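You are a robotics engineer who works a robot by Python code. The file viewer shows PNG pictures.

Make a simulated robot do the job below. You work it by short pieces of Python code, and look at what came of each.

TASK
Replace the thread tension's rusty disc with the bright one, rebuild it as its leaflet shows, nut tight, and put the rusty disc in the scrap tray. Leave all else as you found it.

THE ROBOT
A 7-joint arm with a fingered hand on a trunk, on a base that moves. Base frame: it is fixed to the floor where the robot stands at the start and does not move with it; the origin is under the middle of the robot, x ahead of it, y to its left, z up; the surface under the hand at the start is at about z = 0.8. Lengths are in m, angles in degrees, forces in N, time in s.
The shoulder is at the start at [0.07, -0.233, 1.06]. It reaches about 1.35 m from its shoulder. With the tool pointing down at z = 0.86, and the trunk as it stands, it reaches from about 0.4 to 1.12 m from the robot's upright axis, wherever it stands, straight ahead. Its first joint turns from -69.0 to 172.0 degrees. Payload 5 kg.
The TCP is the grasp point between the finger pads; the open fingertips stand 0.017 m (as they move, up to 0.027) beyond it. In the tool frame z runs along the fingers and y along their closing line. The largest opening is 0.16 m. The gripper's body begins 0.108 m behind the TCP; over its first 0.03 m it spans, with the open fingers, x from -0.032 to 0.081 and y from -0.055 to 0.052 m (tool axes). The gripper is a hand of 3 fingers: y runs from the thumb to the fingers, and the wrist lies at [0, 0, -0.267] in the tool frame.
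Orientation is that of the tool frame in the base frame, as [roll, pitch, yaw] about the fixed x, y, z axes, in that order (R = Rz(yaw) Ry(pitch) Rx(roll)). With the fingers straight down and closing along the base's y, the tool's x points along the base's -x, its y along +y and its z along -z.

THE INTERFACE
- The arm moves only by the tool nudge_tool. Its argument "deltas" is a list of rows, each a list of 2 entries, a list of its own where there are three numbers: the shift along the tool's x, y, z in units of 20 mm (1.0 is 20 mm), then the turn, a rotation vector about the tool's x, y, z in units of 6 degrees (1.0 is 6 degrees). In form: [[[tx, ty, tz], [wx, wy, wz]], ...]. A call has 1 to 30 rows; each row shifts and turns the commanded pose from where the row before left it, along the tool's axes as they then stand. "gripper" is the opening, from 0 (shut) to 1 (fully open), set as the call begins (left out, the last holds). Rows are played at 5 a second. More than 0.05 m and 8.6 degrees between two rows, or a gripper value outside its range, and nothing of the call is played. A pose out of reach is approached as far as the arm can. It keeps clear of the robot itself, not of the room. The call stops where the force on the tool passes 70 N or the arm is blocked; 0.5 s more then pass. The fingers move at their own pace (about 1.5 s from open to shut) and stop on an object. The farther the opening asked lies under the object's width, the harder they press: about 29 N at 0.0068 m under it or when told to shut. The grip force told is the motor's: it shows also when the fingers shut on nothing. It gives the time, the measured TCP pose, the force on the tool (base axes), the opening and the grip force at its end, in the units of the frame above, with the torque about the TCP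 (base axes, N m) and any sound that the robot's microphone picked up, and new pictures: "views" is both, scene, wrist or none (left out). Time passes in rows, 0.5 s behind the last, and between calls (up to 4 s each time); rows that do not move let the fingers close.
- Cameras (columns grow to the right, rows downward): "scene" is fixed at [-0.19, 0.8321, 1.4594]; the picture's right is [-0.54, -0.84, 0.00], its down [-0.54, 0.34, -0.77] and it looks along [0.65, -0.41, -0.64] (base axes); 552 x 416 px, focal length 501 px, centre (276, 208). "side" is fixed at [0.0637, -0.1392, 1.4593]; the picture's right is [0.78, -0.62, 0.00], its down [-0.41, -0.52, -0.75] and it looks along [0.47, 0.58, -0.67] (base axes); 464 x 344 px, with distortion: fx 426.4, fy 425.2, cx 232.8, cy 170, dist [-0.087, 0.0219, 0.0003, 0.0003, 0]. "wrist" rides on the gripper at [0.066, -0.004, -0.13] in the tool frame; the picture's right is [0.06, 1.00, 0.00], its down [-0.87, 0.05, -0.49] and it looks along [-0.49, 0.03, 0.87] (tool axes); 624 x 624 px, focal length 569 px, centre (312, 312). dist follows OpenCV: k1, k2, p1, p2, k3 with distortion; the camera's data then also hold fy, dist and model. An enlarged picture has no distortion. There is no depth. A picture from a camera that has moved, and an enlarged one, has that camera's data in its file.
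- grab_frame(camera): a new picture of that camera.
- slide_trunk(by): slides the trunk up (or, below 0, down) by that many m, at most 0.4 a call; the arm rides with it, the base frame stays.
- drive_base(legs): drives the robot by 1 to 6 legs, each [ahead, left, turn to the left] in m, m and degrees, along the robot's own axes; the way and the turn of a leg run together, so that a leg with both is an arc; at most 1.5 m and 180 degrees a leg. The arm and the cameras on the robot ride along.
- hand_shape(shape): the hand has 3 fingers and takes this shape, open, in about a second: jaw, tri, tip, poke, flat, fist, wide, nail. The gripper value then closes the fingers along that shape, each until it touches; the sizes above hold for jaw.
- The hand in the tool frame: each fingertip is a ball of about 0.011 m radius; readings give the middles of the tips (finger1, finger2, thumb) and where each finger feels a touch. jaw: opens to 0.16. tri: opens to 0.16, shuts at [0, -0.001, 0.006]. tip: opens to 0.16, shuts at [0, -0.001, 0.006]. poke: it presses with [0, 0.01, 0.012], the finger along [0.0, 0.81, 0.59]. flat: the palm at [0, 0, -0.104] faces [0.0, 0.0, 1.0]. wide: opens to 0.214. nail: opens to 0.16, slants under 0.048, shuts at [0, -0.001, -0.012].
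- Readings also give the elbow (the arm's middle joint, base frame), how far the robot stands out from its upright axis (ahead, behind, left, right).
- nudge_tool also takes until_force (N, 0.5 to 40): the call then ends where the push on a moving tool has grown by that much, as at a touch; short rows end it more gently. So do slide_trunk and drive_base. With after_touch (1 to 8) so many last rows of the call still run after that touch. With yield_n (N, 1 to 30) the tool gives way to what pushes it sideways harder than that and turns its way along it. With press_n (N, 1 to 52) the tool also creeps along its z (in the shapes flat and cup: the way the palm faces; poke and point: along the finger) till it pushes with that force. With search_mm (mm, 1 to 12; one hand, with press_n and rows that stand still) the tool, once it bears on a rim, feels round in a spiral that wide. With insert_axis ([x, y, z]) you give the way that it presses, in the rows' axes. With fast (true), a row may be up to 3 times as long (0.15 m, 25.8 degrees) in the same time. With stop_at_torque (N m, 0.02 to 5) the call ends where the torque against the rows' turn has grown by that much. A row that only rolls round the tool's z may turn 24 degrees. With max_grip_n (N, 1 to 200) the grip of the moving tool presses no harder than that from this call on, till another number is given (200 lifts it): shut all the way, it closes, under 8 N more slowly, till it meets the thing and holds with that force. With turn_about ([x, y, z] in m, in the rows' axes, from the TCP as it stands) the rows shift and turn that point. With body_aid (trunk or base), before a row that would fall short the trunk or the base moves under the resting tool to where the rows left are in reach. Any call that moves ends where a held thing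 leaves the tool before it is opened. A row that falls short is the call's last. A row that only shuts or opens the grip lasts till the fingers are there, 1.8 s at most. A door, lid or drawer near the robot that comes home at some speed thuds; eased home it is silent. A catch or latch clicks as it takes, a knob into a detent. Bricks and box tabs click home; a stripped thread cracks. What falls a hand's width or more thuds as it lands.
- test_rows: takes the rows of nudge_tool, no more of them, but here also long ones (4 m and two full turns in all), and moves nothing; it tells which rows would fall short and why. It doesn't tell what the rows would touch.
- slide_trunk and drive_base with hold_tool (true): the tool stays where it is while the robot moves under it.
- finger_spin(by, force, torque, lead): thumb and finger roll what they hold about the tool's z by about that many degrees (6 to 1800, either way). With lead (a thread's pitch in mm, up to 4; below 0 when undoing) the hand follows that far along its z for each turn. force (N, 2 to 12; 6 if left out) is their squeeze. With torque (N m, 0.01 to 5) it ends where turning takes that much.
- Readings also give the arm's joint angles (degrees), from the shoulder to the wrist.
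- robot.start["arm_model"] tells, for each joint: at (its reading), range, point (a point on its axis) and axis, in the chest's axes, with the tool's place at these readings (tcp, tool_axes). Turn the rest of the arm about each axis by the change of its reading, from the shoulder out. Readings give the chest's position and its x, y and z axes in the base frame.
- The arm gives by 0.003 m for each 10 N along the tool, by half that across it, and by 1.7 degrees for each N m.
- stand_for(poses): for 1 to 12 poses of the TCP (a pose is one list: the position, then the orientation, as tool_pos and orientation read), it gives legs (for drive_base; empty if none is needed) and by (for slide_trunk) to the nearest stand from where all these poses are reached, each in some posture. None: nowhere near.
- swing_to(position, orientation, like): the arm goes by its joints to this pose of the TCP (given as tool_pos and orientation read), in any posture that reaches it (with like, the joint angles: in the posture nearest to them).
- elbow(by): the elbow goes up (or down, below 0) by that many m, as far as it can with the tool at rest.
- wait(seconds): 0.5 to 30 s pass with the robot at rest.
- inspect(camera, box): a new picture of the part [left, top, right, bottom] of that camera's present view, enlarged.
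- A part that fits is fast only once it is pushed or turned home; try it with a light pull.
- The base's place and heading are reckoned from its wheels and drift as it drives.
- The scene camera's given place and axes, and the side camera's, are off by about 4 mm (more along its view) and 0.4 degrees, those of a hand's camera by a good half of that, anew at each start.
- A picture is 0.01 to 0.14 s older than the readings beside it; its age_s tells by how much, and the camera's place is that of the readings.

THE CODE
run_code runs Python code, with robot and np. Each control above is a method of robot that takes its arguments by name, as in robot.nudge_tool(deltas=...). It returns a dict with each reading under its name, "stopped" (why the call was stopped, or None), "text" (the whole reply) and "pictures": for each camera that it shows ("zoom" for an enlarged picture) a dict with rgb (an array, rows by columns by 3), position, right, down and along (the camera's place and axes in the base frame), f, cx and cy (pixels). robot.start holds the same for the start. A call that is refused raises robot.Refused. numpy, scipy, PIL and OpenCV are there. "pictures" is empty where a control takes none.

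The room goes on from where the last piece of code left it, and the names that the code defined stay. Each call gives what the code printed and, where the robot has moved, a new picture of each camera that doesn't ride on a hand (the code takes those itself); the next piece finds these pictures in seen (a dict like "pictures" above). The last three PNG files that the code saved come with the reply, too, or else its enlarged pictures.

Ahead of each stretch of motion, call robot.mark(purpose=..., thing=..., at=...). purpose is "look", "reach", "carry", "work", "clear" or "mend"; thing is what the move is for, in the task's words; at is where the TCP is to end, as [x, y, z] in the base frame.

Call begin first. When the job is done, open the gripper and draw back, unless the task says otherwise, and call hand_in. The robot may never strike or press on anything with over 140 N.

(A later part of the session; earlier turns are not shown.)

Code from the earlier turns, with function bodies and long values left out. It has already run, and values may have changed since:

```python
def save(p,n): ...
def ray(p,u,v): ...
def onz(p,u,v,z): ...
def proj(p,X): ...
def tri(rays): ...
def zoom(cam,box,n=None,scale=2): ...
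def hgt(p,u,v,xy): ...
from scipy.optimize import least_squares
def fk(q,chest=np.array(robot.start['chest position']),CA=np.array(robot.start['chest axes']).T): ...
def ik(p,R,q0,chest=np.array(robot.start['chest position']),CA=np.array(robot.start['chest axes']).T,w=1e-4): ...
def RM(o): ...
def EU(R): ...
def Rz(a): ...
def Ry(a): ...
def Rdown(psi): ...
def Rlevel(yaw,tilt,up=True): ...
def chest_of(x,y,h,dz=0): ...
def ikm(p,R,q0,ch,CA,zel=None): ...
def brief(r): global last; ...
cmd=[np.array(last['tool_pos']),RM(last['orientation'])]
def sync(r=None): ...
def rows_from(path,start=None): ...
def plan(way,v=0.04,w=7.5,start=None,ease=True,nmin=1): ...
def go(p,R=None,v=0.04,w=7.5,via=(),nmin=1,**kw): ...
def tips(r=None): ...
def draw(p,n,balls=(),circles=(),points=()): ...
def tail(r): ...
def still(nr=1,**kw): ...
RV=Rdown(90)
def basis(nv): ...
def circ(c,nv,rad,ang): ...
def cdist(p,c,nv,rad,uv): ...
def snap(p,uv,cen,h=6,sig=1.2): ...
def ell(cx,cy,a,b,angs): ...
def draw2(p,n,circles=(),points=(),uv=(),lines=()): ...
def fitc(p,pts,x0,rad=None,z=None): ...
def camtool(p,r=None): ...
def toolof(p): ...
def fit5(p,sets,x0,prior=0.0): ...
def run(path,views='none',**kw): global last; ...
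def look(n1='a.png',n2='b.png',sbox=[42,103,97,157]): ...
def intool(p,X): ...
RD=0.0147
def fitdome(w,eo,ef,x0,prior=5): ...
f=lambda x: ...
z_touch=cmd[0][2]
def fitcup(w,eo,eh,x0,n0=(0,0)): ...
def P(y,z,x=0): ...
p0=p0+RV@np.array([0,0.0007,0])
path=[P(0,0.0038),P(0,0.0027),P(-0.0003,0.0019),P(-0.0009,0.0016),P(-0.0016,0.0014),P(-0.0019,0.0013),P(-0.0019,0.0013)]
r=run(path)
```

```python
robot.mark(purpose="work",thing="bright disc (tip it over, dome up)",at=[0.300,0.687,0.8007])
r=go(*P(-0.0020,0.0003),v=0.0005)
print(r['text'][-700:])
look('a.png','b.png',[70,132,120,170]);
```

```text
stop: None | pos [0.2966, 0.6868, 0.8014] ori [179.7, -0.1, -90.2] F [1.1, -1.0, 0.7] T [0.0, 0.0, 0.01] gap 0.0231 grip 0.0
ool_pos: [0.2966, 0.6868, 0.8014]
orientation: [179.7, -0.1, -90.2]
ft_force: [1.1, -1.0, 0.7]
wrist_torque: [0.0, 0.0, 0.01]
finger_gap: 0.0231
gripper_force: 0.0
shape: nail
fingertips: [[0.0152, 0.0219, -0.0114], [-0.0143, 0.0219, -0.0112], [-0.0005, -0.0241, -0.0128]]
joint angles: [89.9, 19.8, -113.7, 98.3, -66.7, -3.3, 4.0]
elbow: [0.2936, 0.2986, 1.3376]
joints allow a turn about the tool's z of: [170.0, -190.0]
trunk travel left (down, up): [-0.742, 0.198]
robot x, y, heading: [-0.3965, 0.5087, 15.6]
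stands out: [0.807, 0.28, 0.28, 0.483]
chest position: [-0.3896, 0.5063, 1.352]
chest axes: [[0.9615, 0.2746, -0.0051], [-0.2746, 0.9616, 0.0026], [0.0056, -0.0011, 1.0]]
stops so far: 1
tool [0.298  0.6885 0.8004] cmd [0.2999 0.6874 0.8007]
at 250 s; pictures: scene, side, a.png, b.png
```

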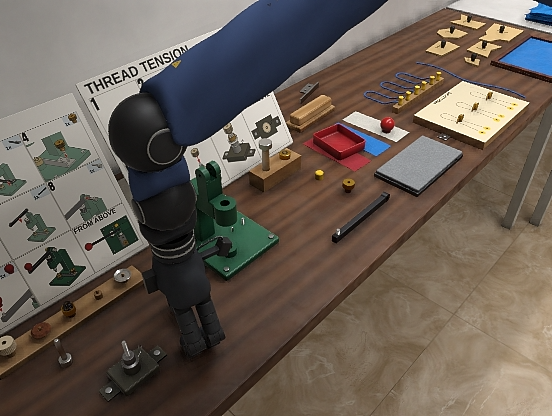

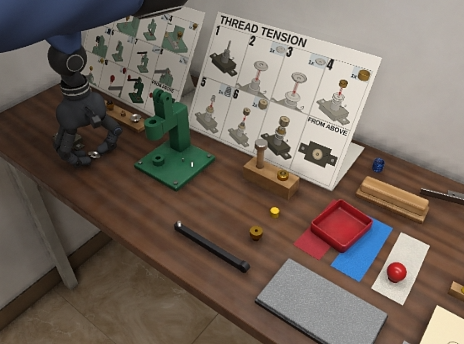

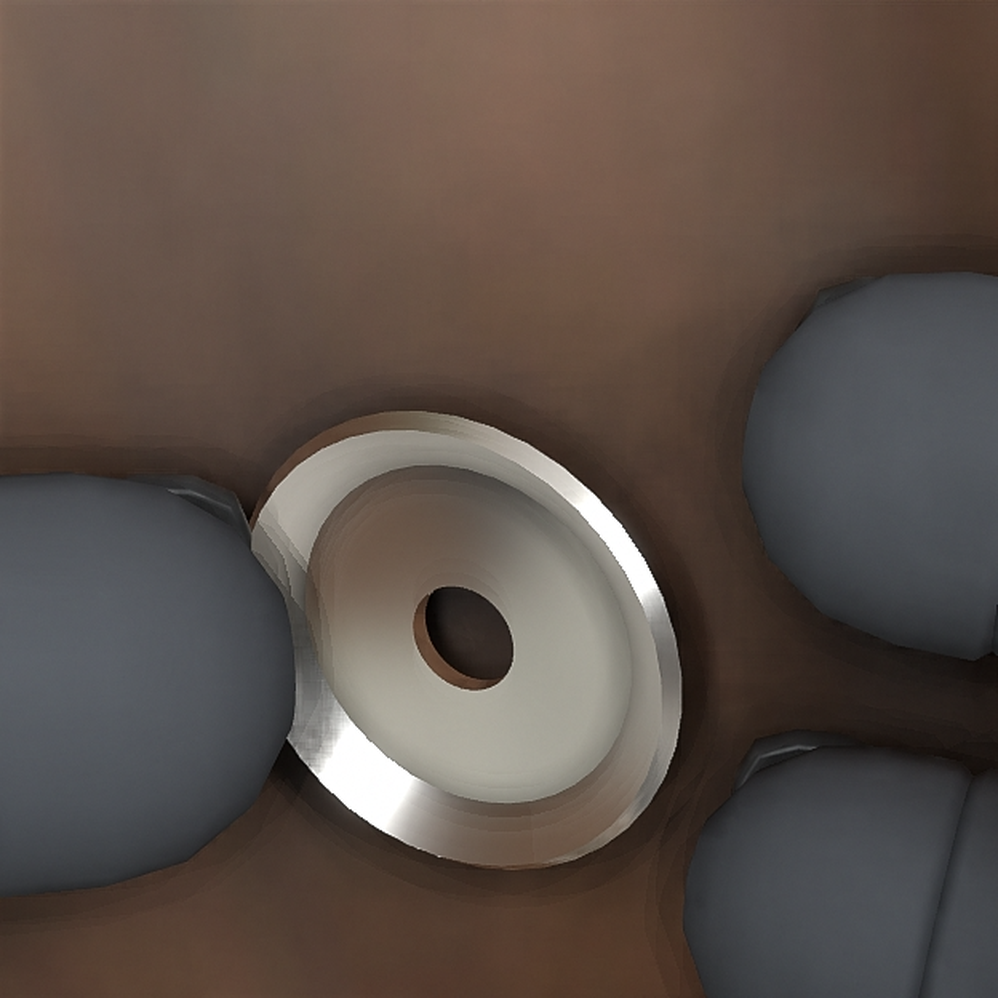

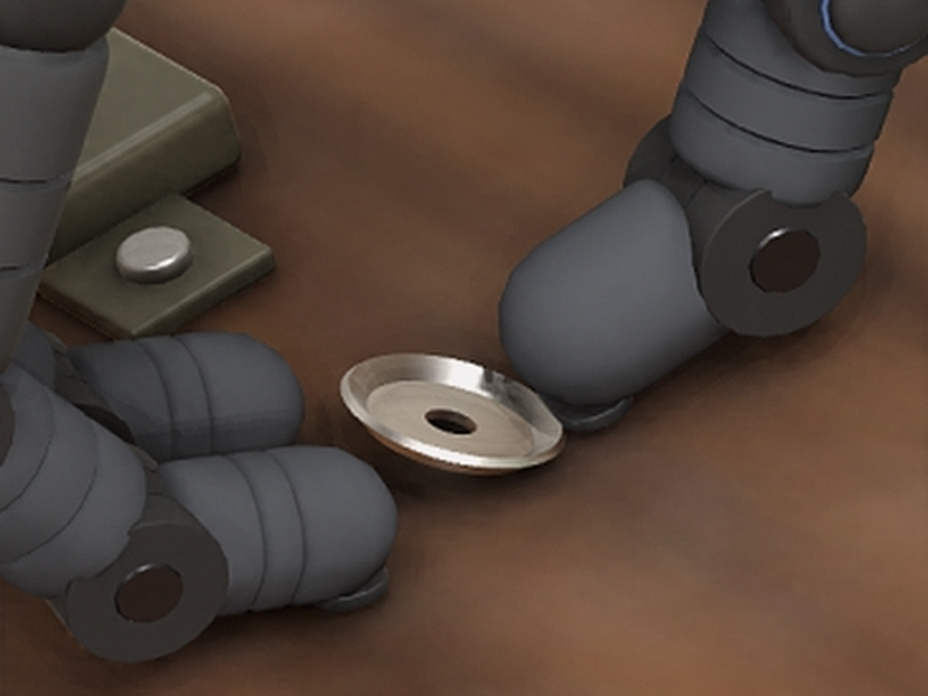

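```python
w=zoom('wrist',[200,150,440,390],None,scale=1.6)
cen=(465,640)
eo=snap(w,[(300,452),(350,421),(410,411),(480,421),(540,450),(600,502),(650,575),(678,660),(679,730),(655,802),(600,848),(530,868),(450,858),(380,830),(320,780)],cen,h=5)
eh=snap(w,[(414,625),(424,597),(450,587),(485,598),(508,630),(512,660),(498,683),(470,690),(440,676),(420,650)],(464,638),h=4)
ef=snap(w,[(315,545),(350,492),(420,465),(500,480),(570,535),(620,620),(633,690),(605,770),(520,803),(440,788),(380,748),(335,692)],(470,635),h=5)
tp,tR=toolof(w)
def un(x):
    nv=np.array([x[3],x[4],1.]);return x[:3],nv/np.linalg.norm(nv)
for s0 in ([0.4,-0.2],[0.4,0.2]):
  def f(x):
    c,nv=un(x);return np.concatenate([cdist(w,c,nv,RD,eo),cdist(w,c+x[5]*nv,nv,0.0033,eh),cdist(w,c+x[5]*nv,nv,x[6],ef)])
  s=least_squares(f,[0.298,0.69,0.808]+s0+[-0.002,0.011],x_scale=[1e-3]*3+[.01]*2+[1e-3]*2,loss='soft_l1')
  c,nv=un(s.x);print(c.round(4),nv.round(3),np.degrees(np.arccos(nv[2])).round(1),s.x[5:].round(4),np.abs(s.fun).mean(),'tool',intool(w,c).round(4))
draw2(w,'a.png',circles=[(c,nv,RD),(c+s.x[5]*nv,nv,0.0033),(c+s.x[5]*nv,nv,s.x[6])],uv=np.r_[eo,eh,ef]);
d=zoom('side',[85,145,110,164],'b.png')
e=zoom('scene',[175,325,230,370],'c.png')
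```

```text
[0.2983 0.6889 0.8087] [0.467 0.005 0.884] 27.8 [-0.0016  0.0109] 0.8444981078396846 tool [-0.0003 -0.0003 -0.0082]
[0.2983 0.6889 0.8087] [0.467 0.005 0.884] 27.8 [-0.0016  0.0109] 0.844498150581051 tool [-0.0003 -0.0003 -0.0082]
at 250 s; pictures: a.png, b.png, c.png
```

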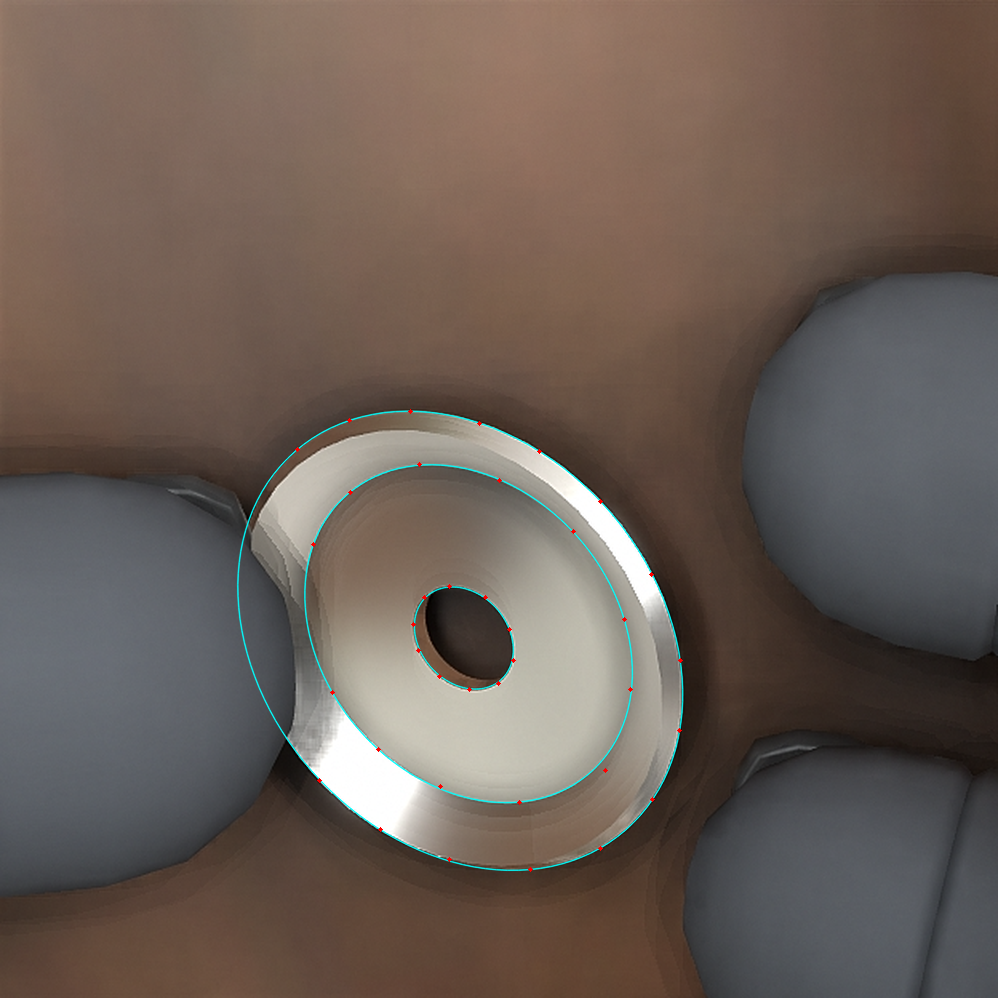

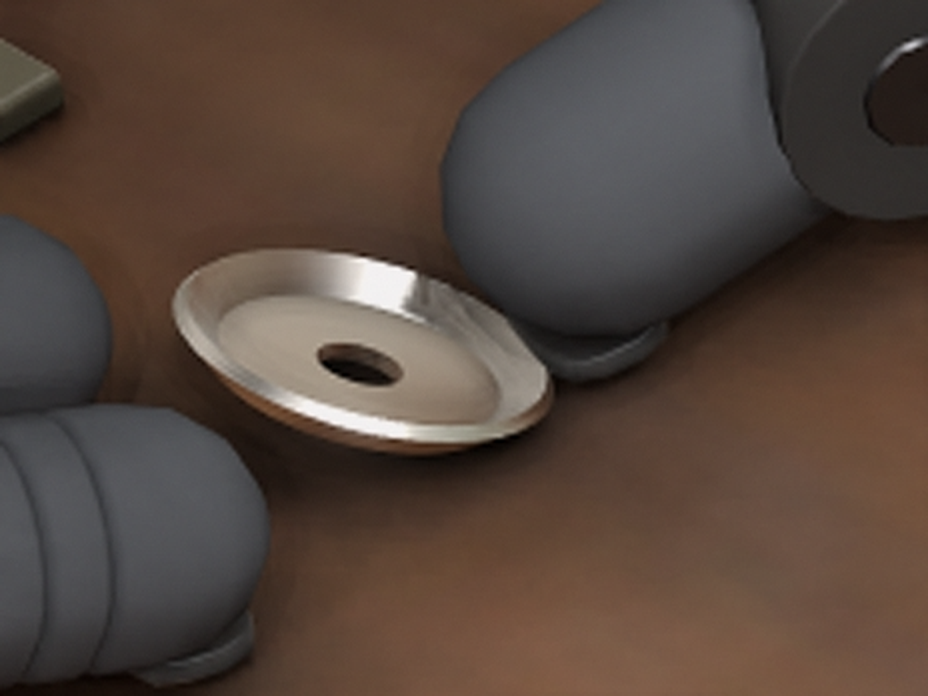

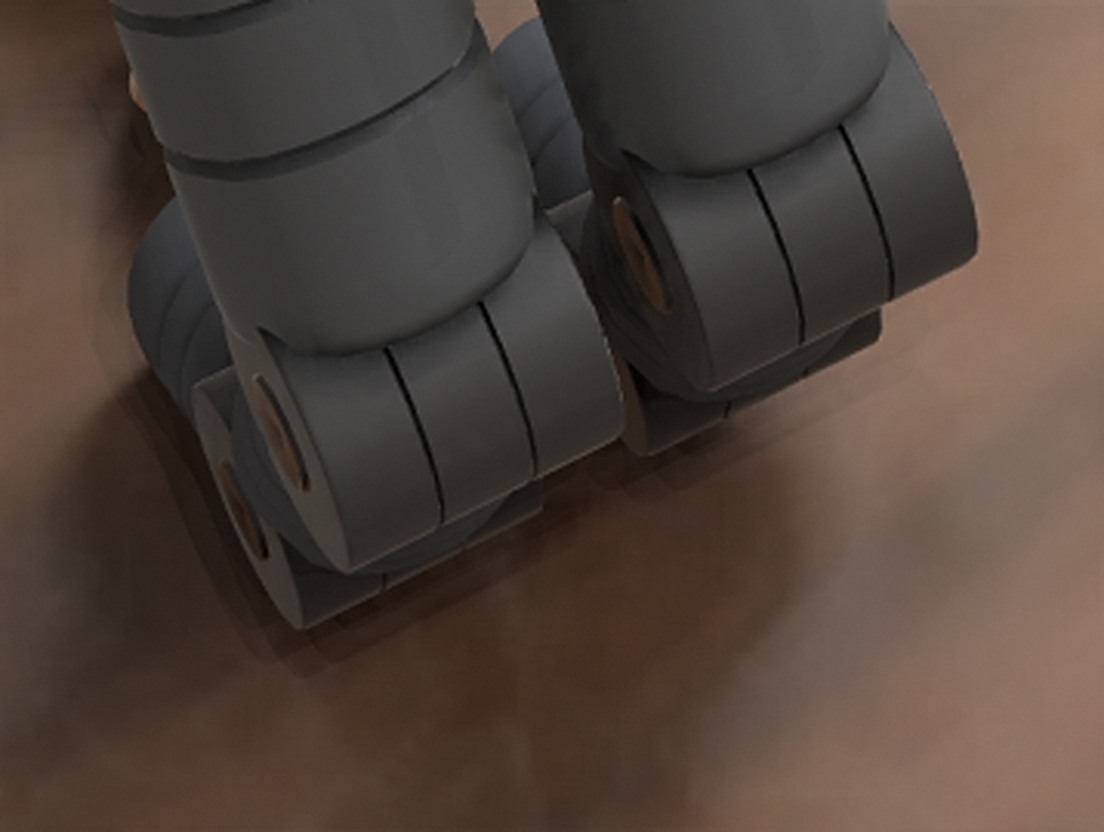

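```python
def tilt(w,guess):
    """follow the disc from a guess (x of fit) by snapping to its edges"""
    x=np.array(guess,float)
    for it in range(3):
        c,nv=un(x);cen=proj(w,c)
        A=np.linspace(0,360,36,endpoint=False)
        Eo=proj(w,circ(c,nv,RD,A));Eo=Eo[Eo[:,0]>cen[0]-120]
        Eh=proj(w,circ(c-0.0016*nv,nv,0.0033,A[::3]))
        eo=snap(w,Eo,cen,h=12 if it==0 else 5);eh=snap(w,Eh,proj(w,c-0.0016*nv),h=8 if it==0 else 4)
        def f(x):
            c,nv=un(x);return np.concatenate([cdist(w,c,nv,RD,eo),cdist(w,c-0.0016*nv,nv,0.0033,eh)])
        x=least_squares(f,x[:5],x_scale=[1e-3]*3+[.01]*2,loss='soft_l1').x
    c,nv=un(x);print('disc',c.round(4),'tilt',np.degrees(np.arccos(nv[2])).round(1),'tool',intool(w,c).round(4),'res',np.abs(f(x)).mean().round(2));return x
xd=s.x[:5].copy()
r=go(*P(-0.0011,-0.0002),v=0.0005)
print(r['fingertips'],r['ft_force'])
w,d=look('a.png','b.png',[70,132,120,170]);xd=tilt(w,xd)
```

```text
stop: None | pos [0.2976, 0.6877, 0.8001] ori [179.7, -0.1, -90.2] F [-0.1, 0.0, 1.2] T [0.01, -0.02, -0.01] gap 0.0231 grip 0.1
[[0.0152, 0.0219, -0.0114], [-0.0143, 0.0219, -0.0112], [-0.0005, -0.0241, -0.0128]] [-0.1, 0.0, 1.2]
tool [0.2975 0.689  0.8002] cmd [0.299  0.6874 0.8002]
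disc [0.2984 0.6891 0.8084] tilt 32.1 tool [-0.     -0.0008 -0.0081] res 1.93
at 251 s; pictures: scene, side, a.png, b.png
```

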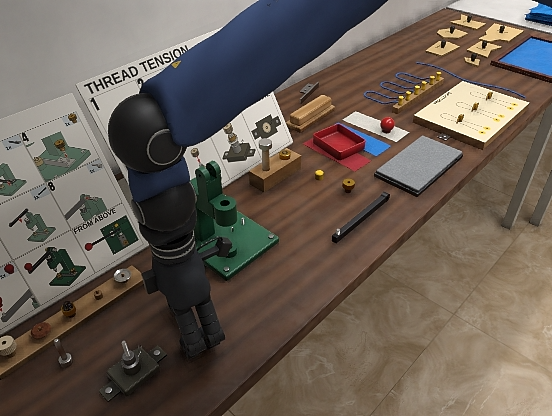

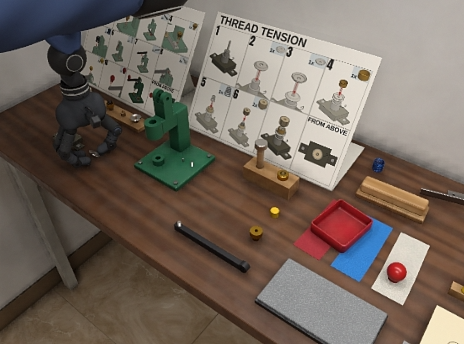

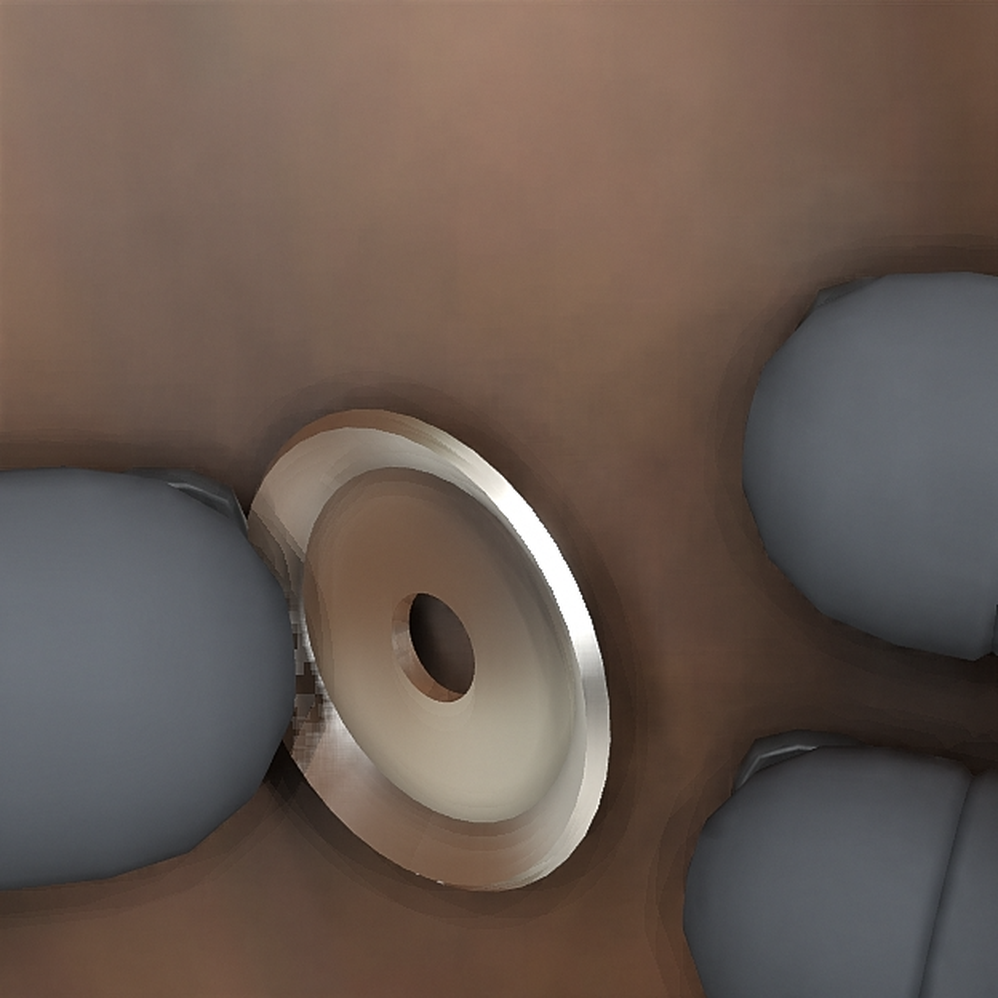

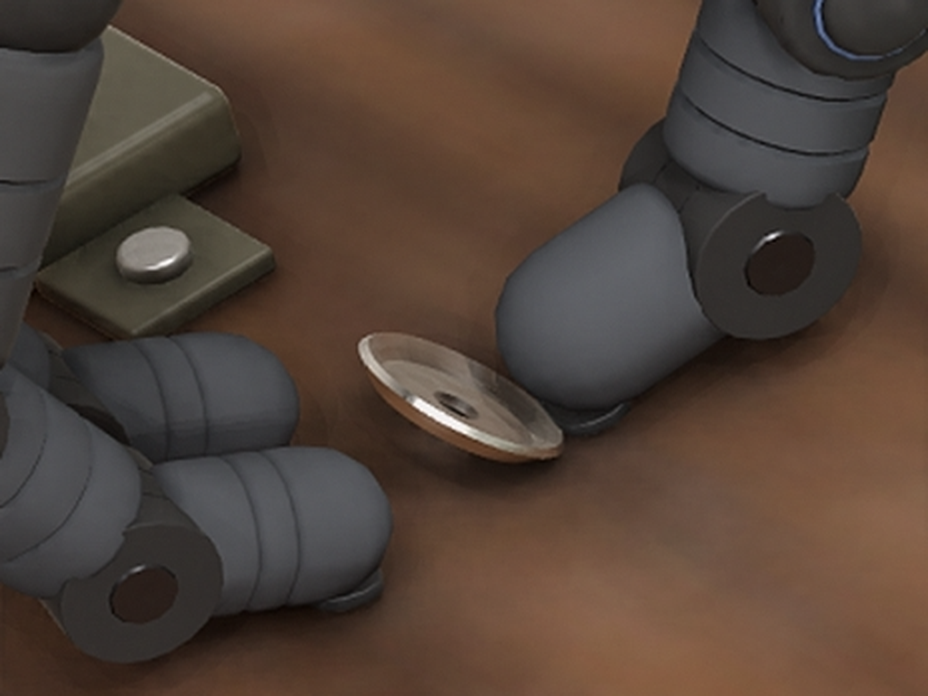

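```python
r=still(2,gripper=0.04,max_grip_n=4)
w,d=look('a.png','b.png',[70,132,120,170])
```

```text
stop: None | pos [0.2976, 0.6877, 0.8] ori [179.7, -0.1, -90.2] F [0.4, -0.3, 0.8] T [0.0, -0.01, 0.01] gap 0.0082 grip 4.2
    mean force: [0.01, 0.01, 0.11]
    fingertips: [[0.0153, 0.0129, -0.0119], [-0.015, 0.0131, -0.0114], [0.0005, -0.0164, -0.014]]
    joint angles: [89.9, 19.8, -113.6, 98.3, -66.7, -3.4, 4.1]
tool [0.2975 0.689  0.8001] cmd [0.299  0.6874 0.8002]
at 252 s; pictures: scene, side, a.png, b.png
```

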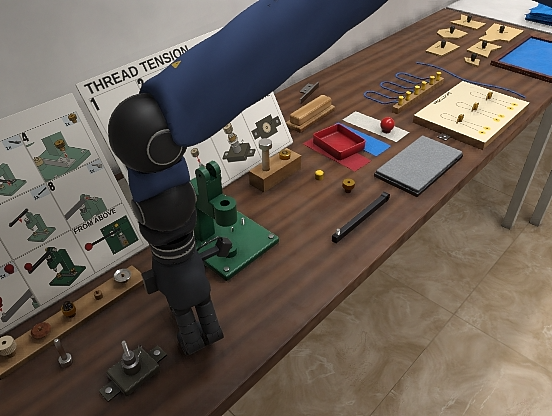

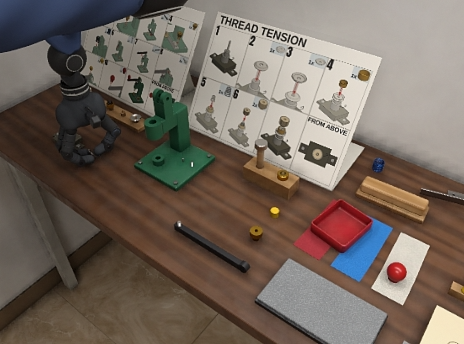

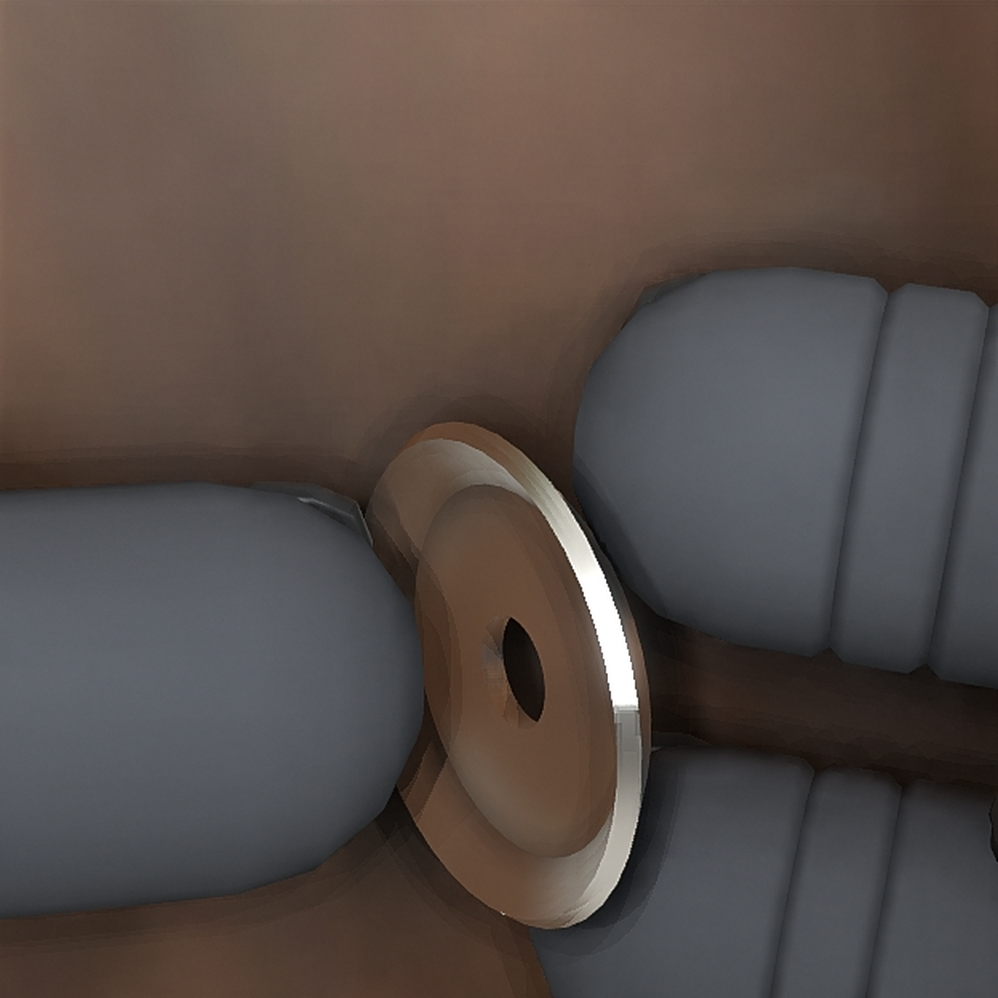

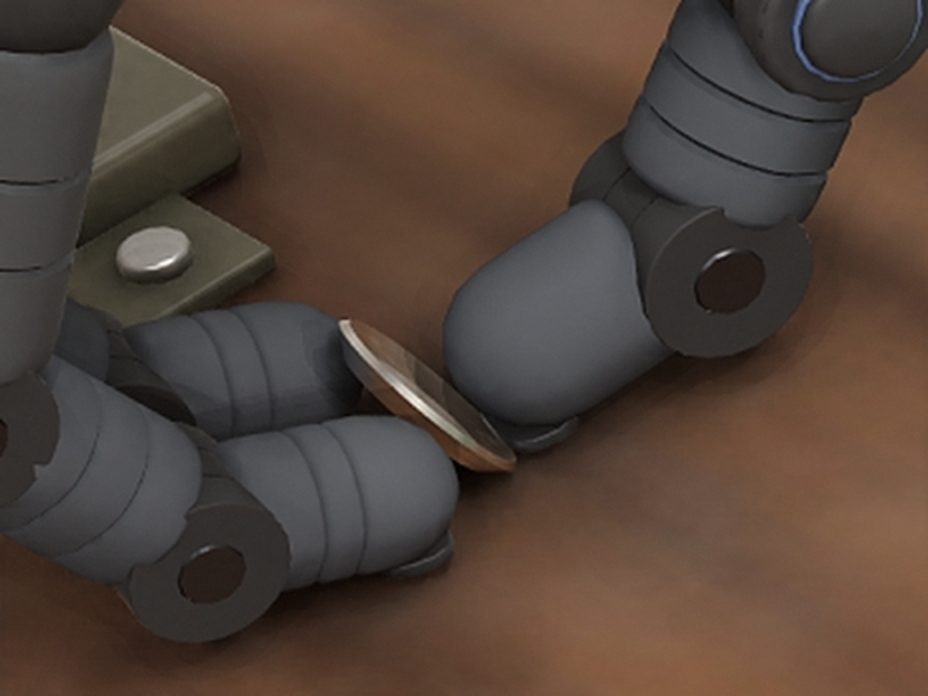

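```python
print(r['text'][:1200])
w=zoom('wrist',[200,150,440,390],None,scale=1.6)
cen=(515,672)
eo=snap(w,[(375,492),(410,440),(450,422),(500,440),(545,480),(585,535),(618,610),(637,700),(641,780),(632,860),(600,912),(555,928),(500,912),(450,868),(410,810)],cen,h=5)
ef=snap(w,[(418,570),(440,510),(480,485),(520,497),(605,800),(590,840),(555,857),(510,838),(470,795),(440,735)],(512,670),h=5)
def f(x):
    c,nv=un(x);return np.concatenate([cdist(w,c,nv,RD,eo),cdist(w,c-0.0016*nv,nv,0.0109,ef)])
s=least_squares(f,[0.295,0.689,0.812,1.5,0],x_scale=[1e-3]*3+[.01]*2,loss='soft_l1')
c,nv=un(s.x);print(c.round(4),nv.round(3),np.degrees(np.arccos(nv[2])).round(1),np.abs(s.fun).mean(),'tool',intool(w,c).round(4))
draw2(w,'a.png',circles=[(c,nv,RD),(c-0.0016*nv,nv,0.0033),(c-0.0016*nv,nv,0.0109)],uv=np.r_[eo,ef]);
d=zoom('side',[83,143,108,162],'b.png')
```

```text
clock: 252.4
tool_pos: [0.2976, 0.6877, 0.8]
orientation: [179.7, -0.1, -90.2]
ft_force: [0.4, -0.3, 0.8]
mean force: [0.01, 0.01, 0.11]
wrist_torque: [0.0, -0.01, 0.01]
finger_gap: 0.0082
gripper_force: 4.2
shape: nail
fingertips: [[0.0153, 0.0129, -0.0119], [-0.015, 0.0131, -0.0114], [0.0005, -0.0164, -0.014]]
joint angles: [89.9, 19.8, -113.6, 98.3, -66.7, -3.4, 4.1]
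elbow: [0.2936, 0.2986, 1.3376]
joints allow a turn about the tool's z of: [170.0, -190.0]
trunk travel left (down, up): [-0.742, 0.198]
robot x, y, heading: [-0.3965, 0.5087, 15.6]
stands out: [0.802, 0.28, 0.28, 0.483]
chest position: [-0.3895, 0.5063, 1.352]
chest axes: [[0.9615, 0.2746, -0.0051], [-0.2746, 0.9616, 0.0026], [0.0056, -0.0011, 1.0]]
stops so far: 1
[0.2957 0.6886 0.8129] [ 0.85  -0.006  0.527] 58.2 1.264761011142867 tool [ 0.0004  0.0019 -0.0127]
at 252 s; pictures: a.png, b.png
```

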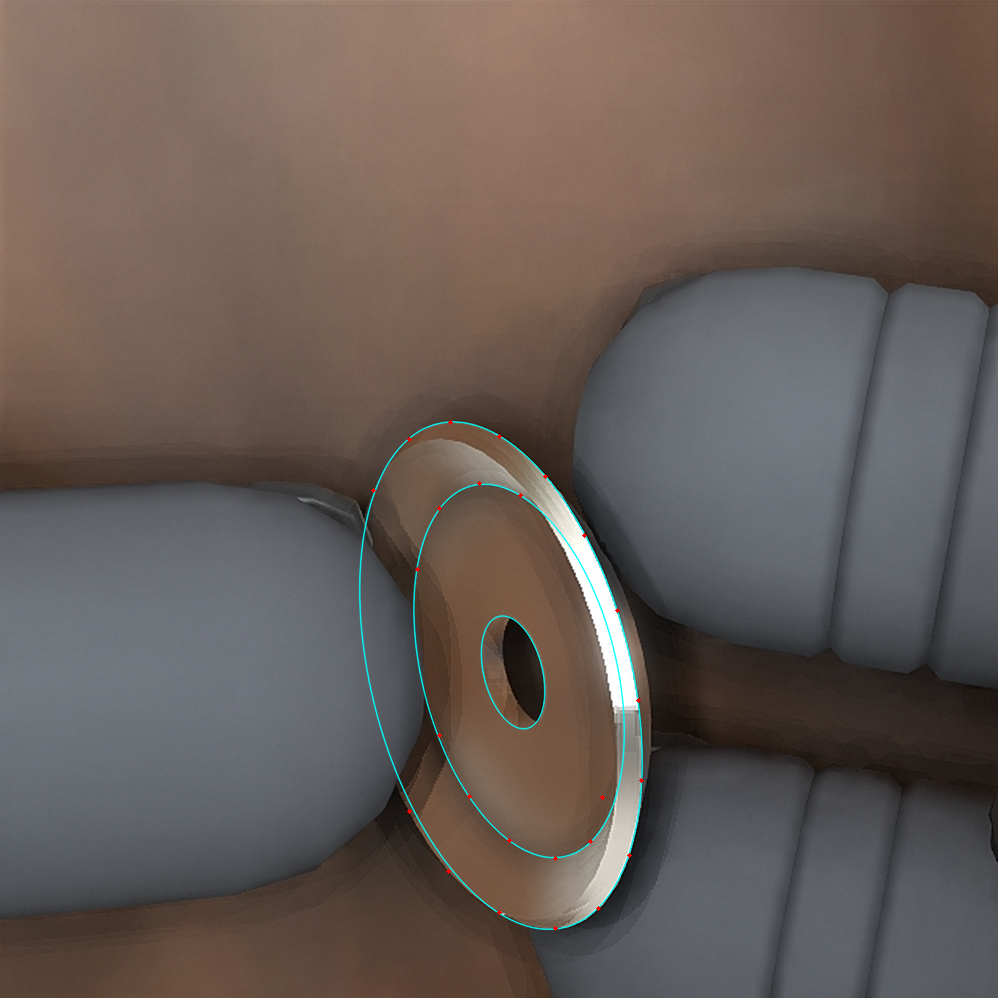

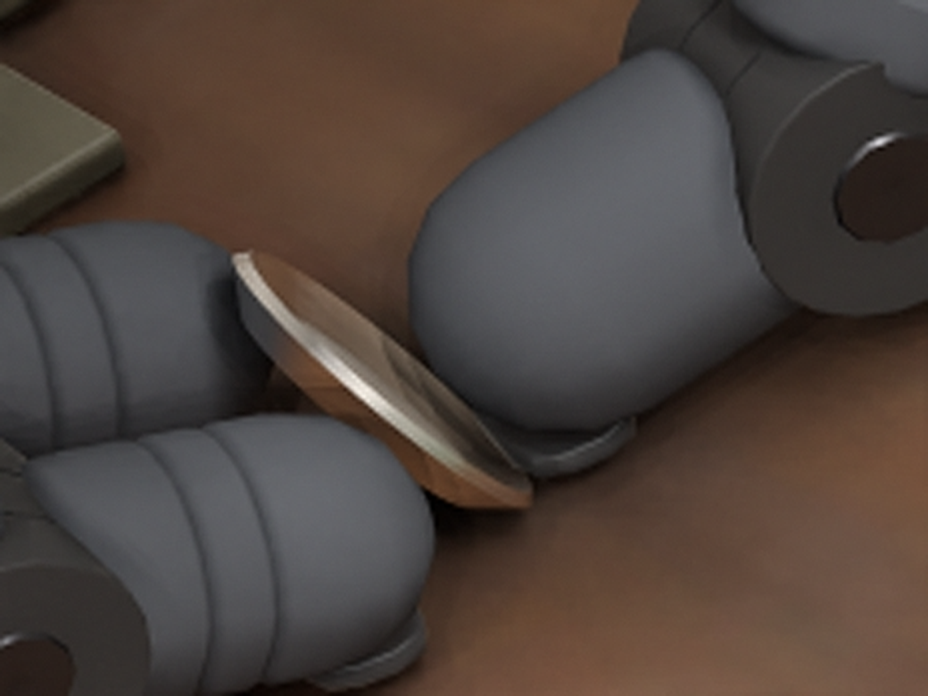

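```python
r=still(3,gripper=0.0,max_grip_n=7)
w,d=look('a.png','b.png',[70,132,120,170])
```

```text
stop: None | pos [0.2977, 0.6877, 0.8003] ori [179.7, -0.1, -90.2] F [0.0, -0.9, 0.9] T [0.01, 0.0, 0.01] gap 0.0032 grip 4.8
    mean force: [0.15, -0.11, 0.13]
    fingertips: [[0.0154, 0.0084, -0.0126], [-0.0152, 0.0086, -0.0129], [0.0, -0.0131, -0.0151]]
    touch: [-, -, [-0.003, -0.0036, -0.004]]
    joint angles: [89.9, 19.8, -113.6, 98.3, -66.7, -3.4, 4.1]
tool [0.2976 0.6891 0.8004] cmd [0.299  0.6874 0.8002]
at 254 s; pictures: scene, side, a.png, b.png
```

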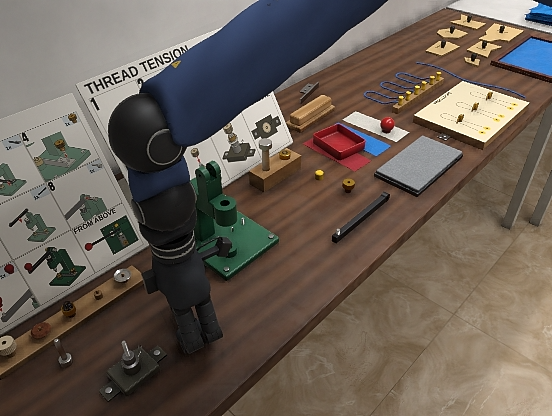

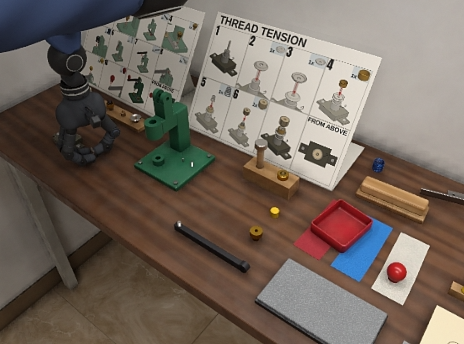

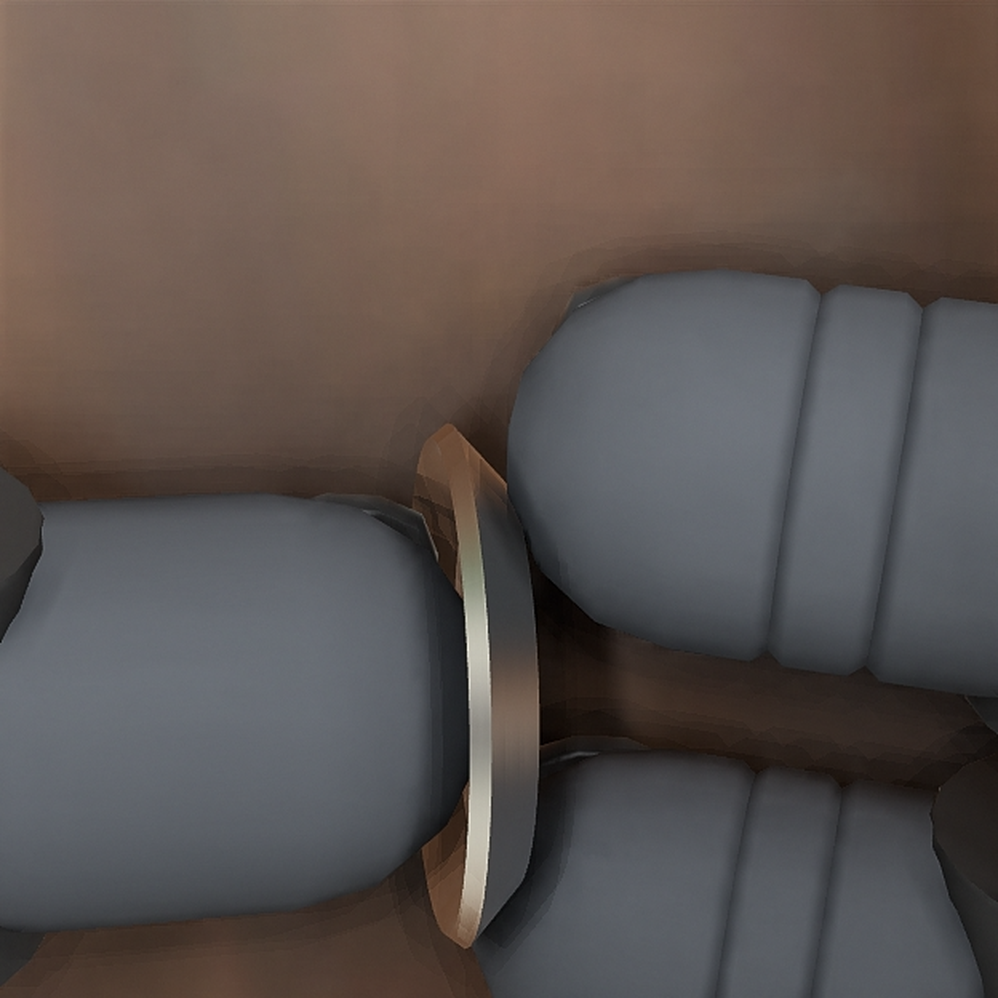

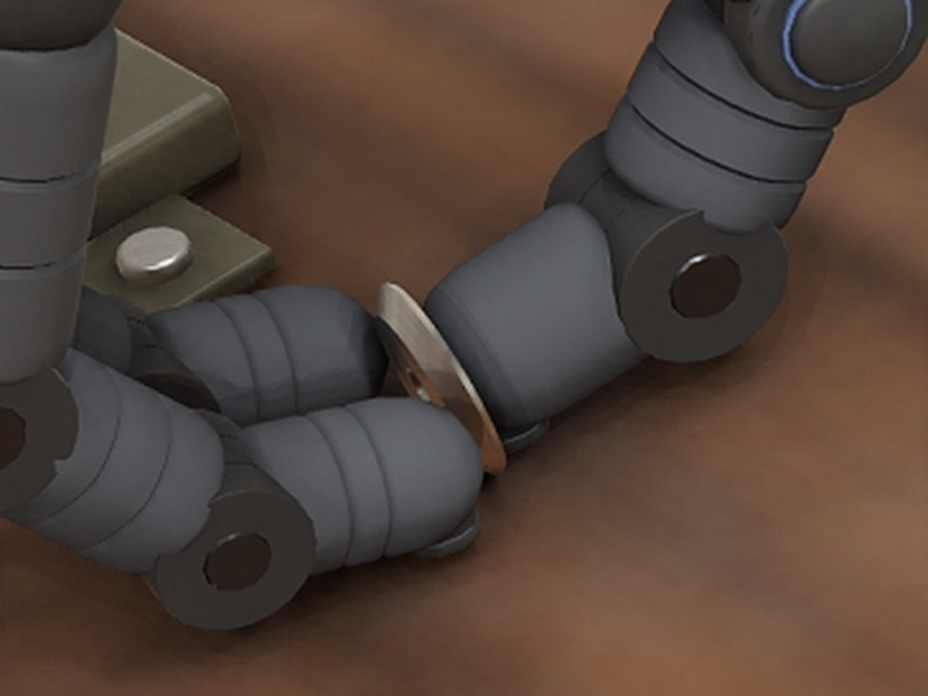

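```python
b=cmd[0].copy()
path=[(b+np.array([dx,0,dz])*1e-3,RV) for dx,dz in [(2.5,1),(4.5,3.5),(6.5,6),(8.5,7.7),(10,8),(11,8)]]
r=run(path,gripper=0.042,max_grip_n=4)
print(r['fingertips'])
w,d=look('a.png','b.png',[70,132,120,170])
```

```text
stop: None | pos [0.308, 0.6876, 0.8068] ori [179.7, -0.1, -90.2] F [-0.1, -0.4, 0.1] T [-0.02, 0.01, 0.0] gap 0.0061 grip 0.0
[[0.0146, 0.0137, -0.0121], [-0.0151, 0.0139, -0.0119], [-0.0001, -0.0147, -0.0133]]
tool [0.3075 0.6885 0.8071] cmd [0.31   0.6874 0.8082]
at 255 s; pictures: scene, side, a.png, b.png
```

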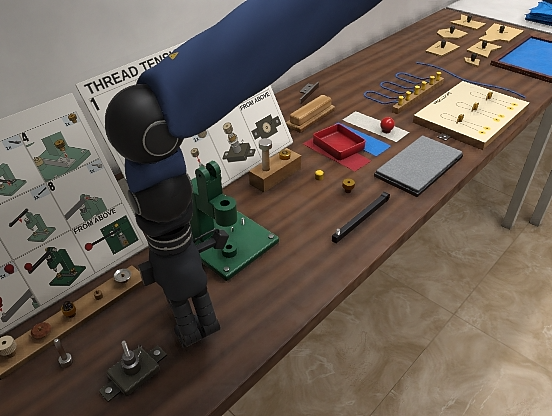

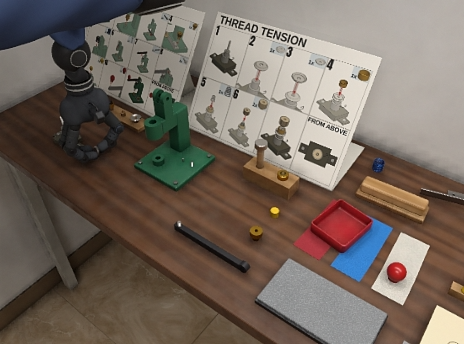

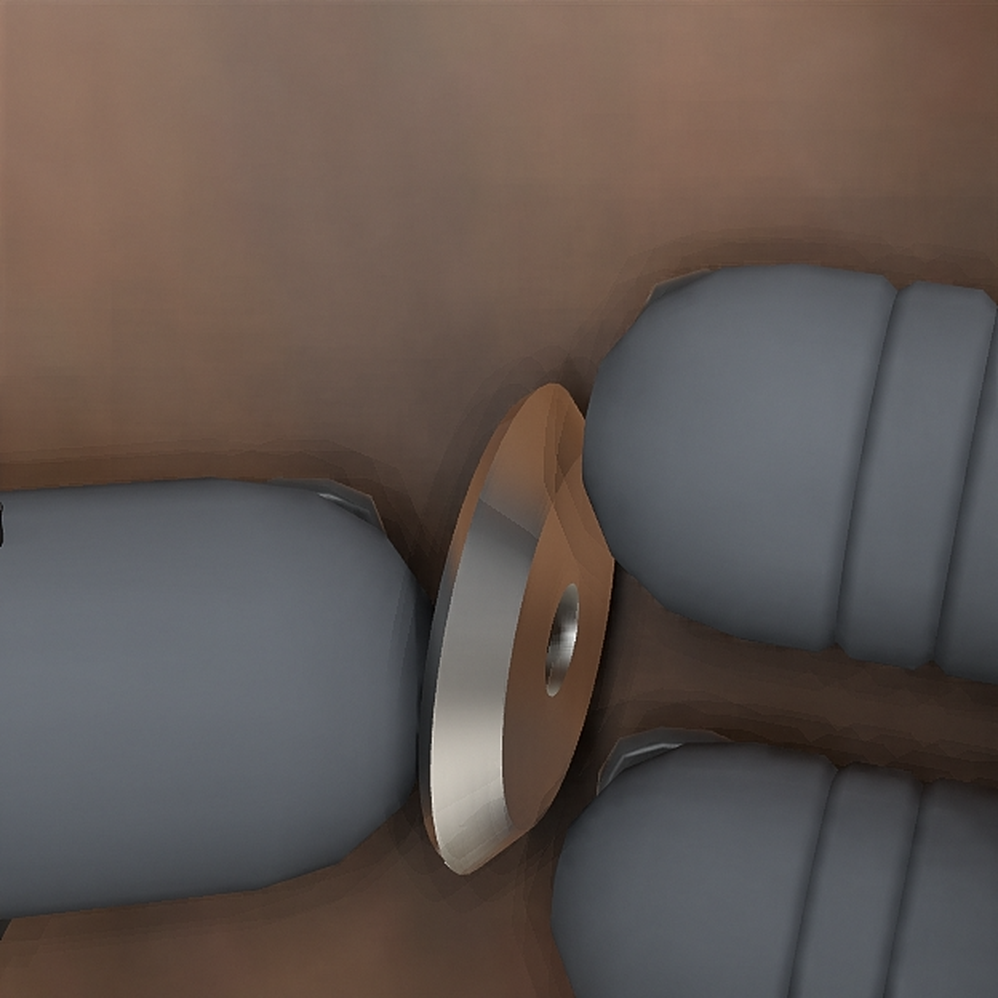

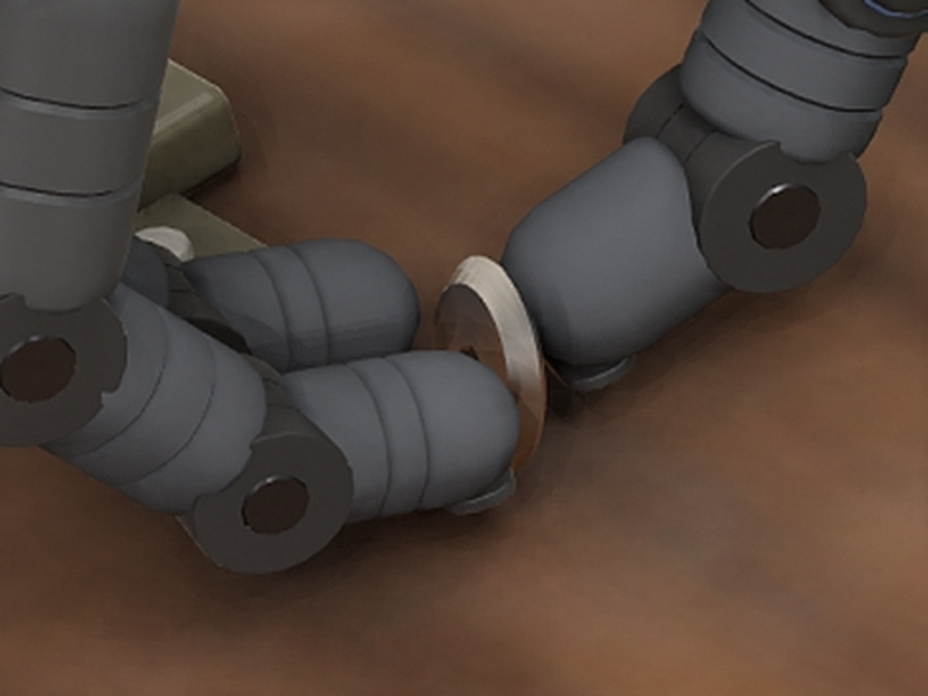

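```python
b=cmd[0].copy()
path=[(b+np.array([dx,0,dz])*1e-3,RV) for dx,dz in [(5,0.3),(9,0.5),(10,0.5)]]
r=run(path,gripper=0.21)
print(r['fingertips'],[l for l in r['text'].split('\n') if 'sound' in l or 'hear' in l])
w,d=look('a.png','b.png',[74,132,124,170])
```

```text
stop: None | pos [0.3176, 0.6879, 0.8081] ori [179.7, -0.1, -90.2] F [-0.1, 0.4, 0.7] T [0.0, 0.01, 0.0] gap 0.0317 grip 0.1
[[0.0142, 0.0263, -0.0108], [-0.015, 0.0269, -0.012], [0.0, -0.0295, -0.0128]] []
tool [0.3169 0.6888 0.8092] cmd [0.32   0.6874 0.8087]
at 256 s; pictures: scene, side, a.png, b.png
```

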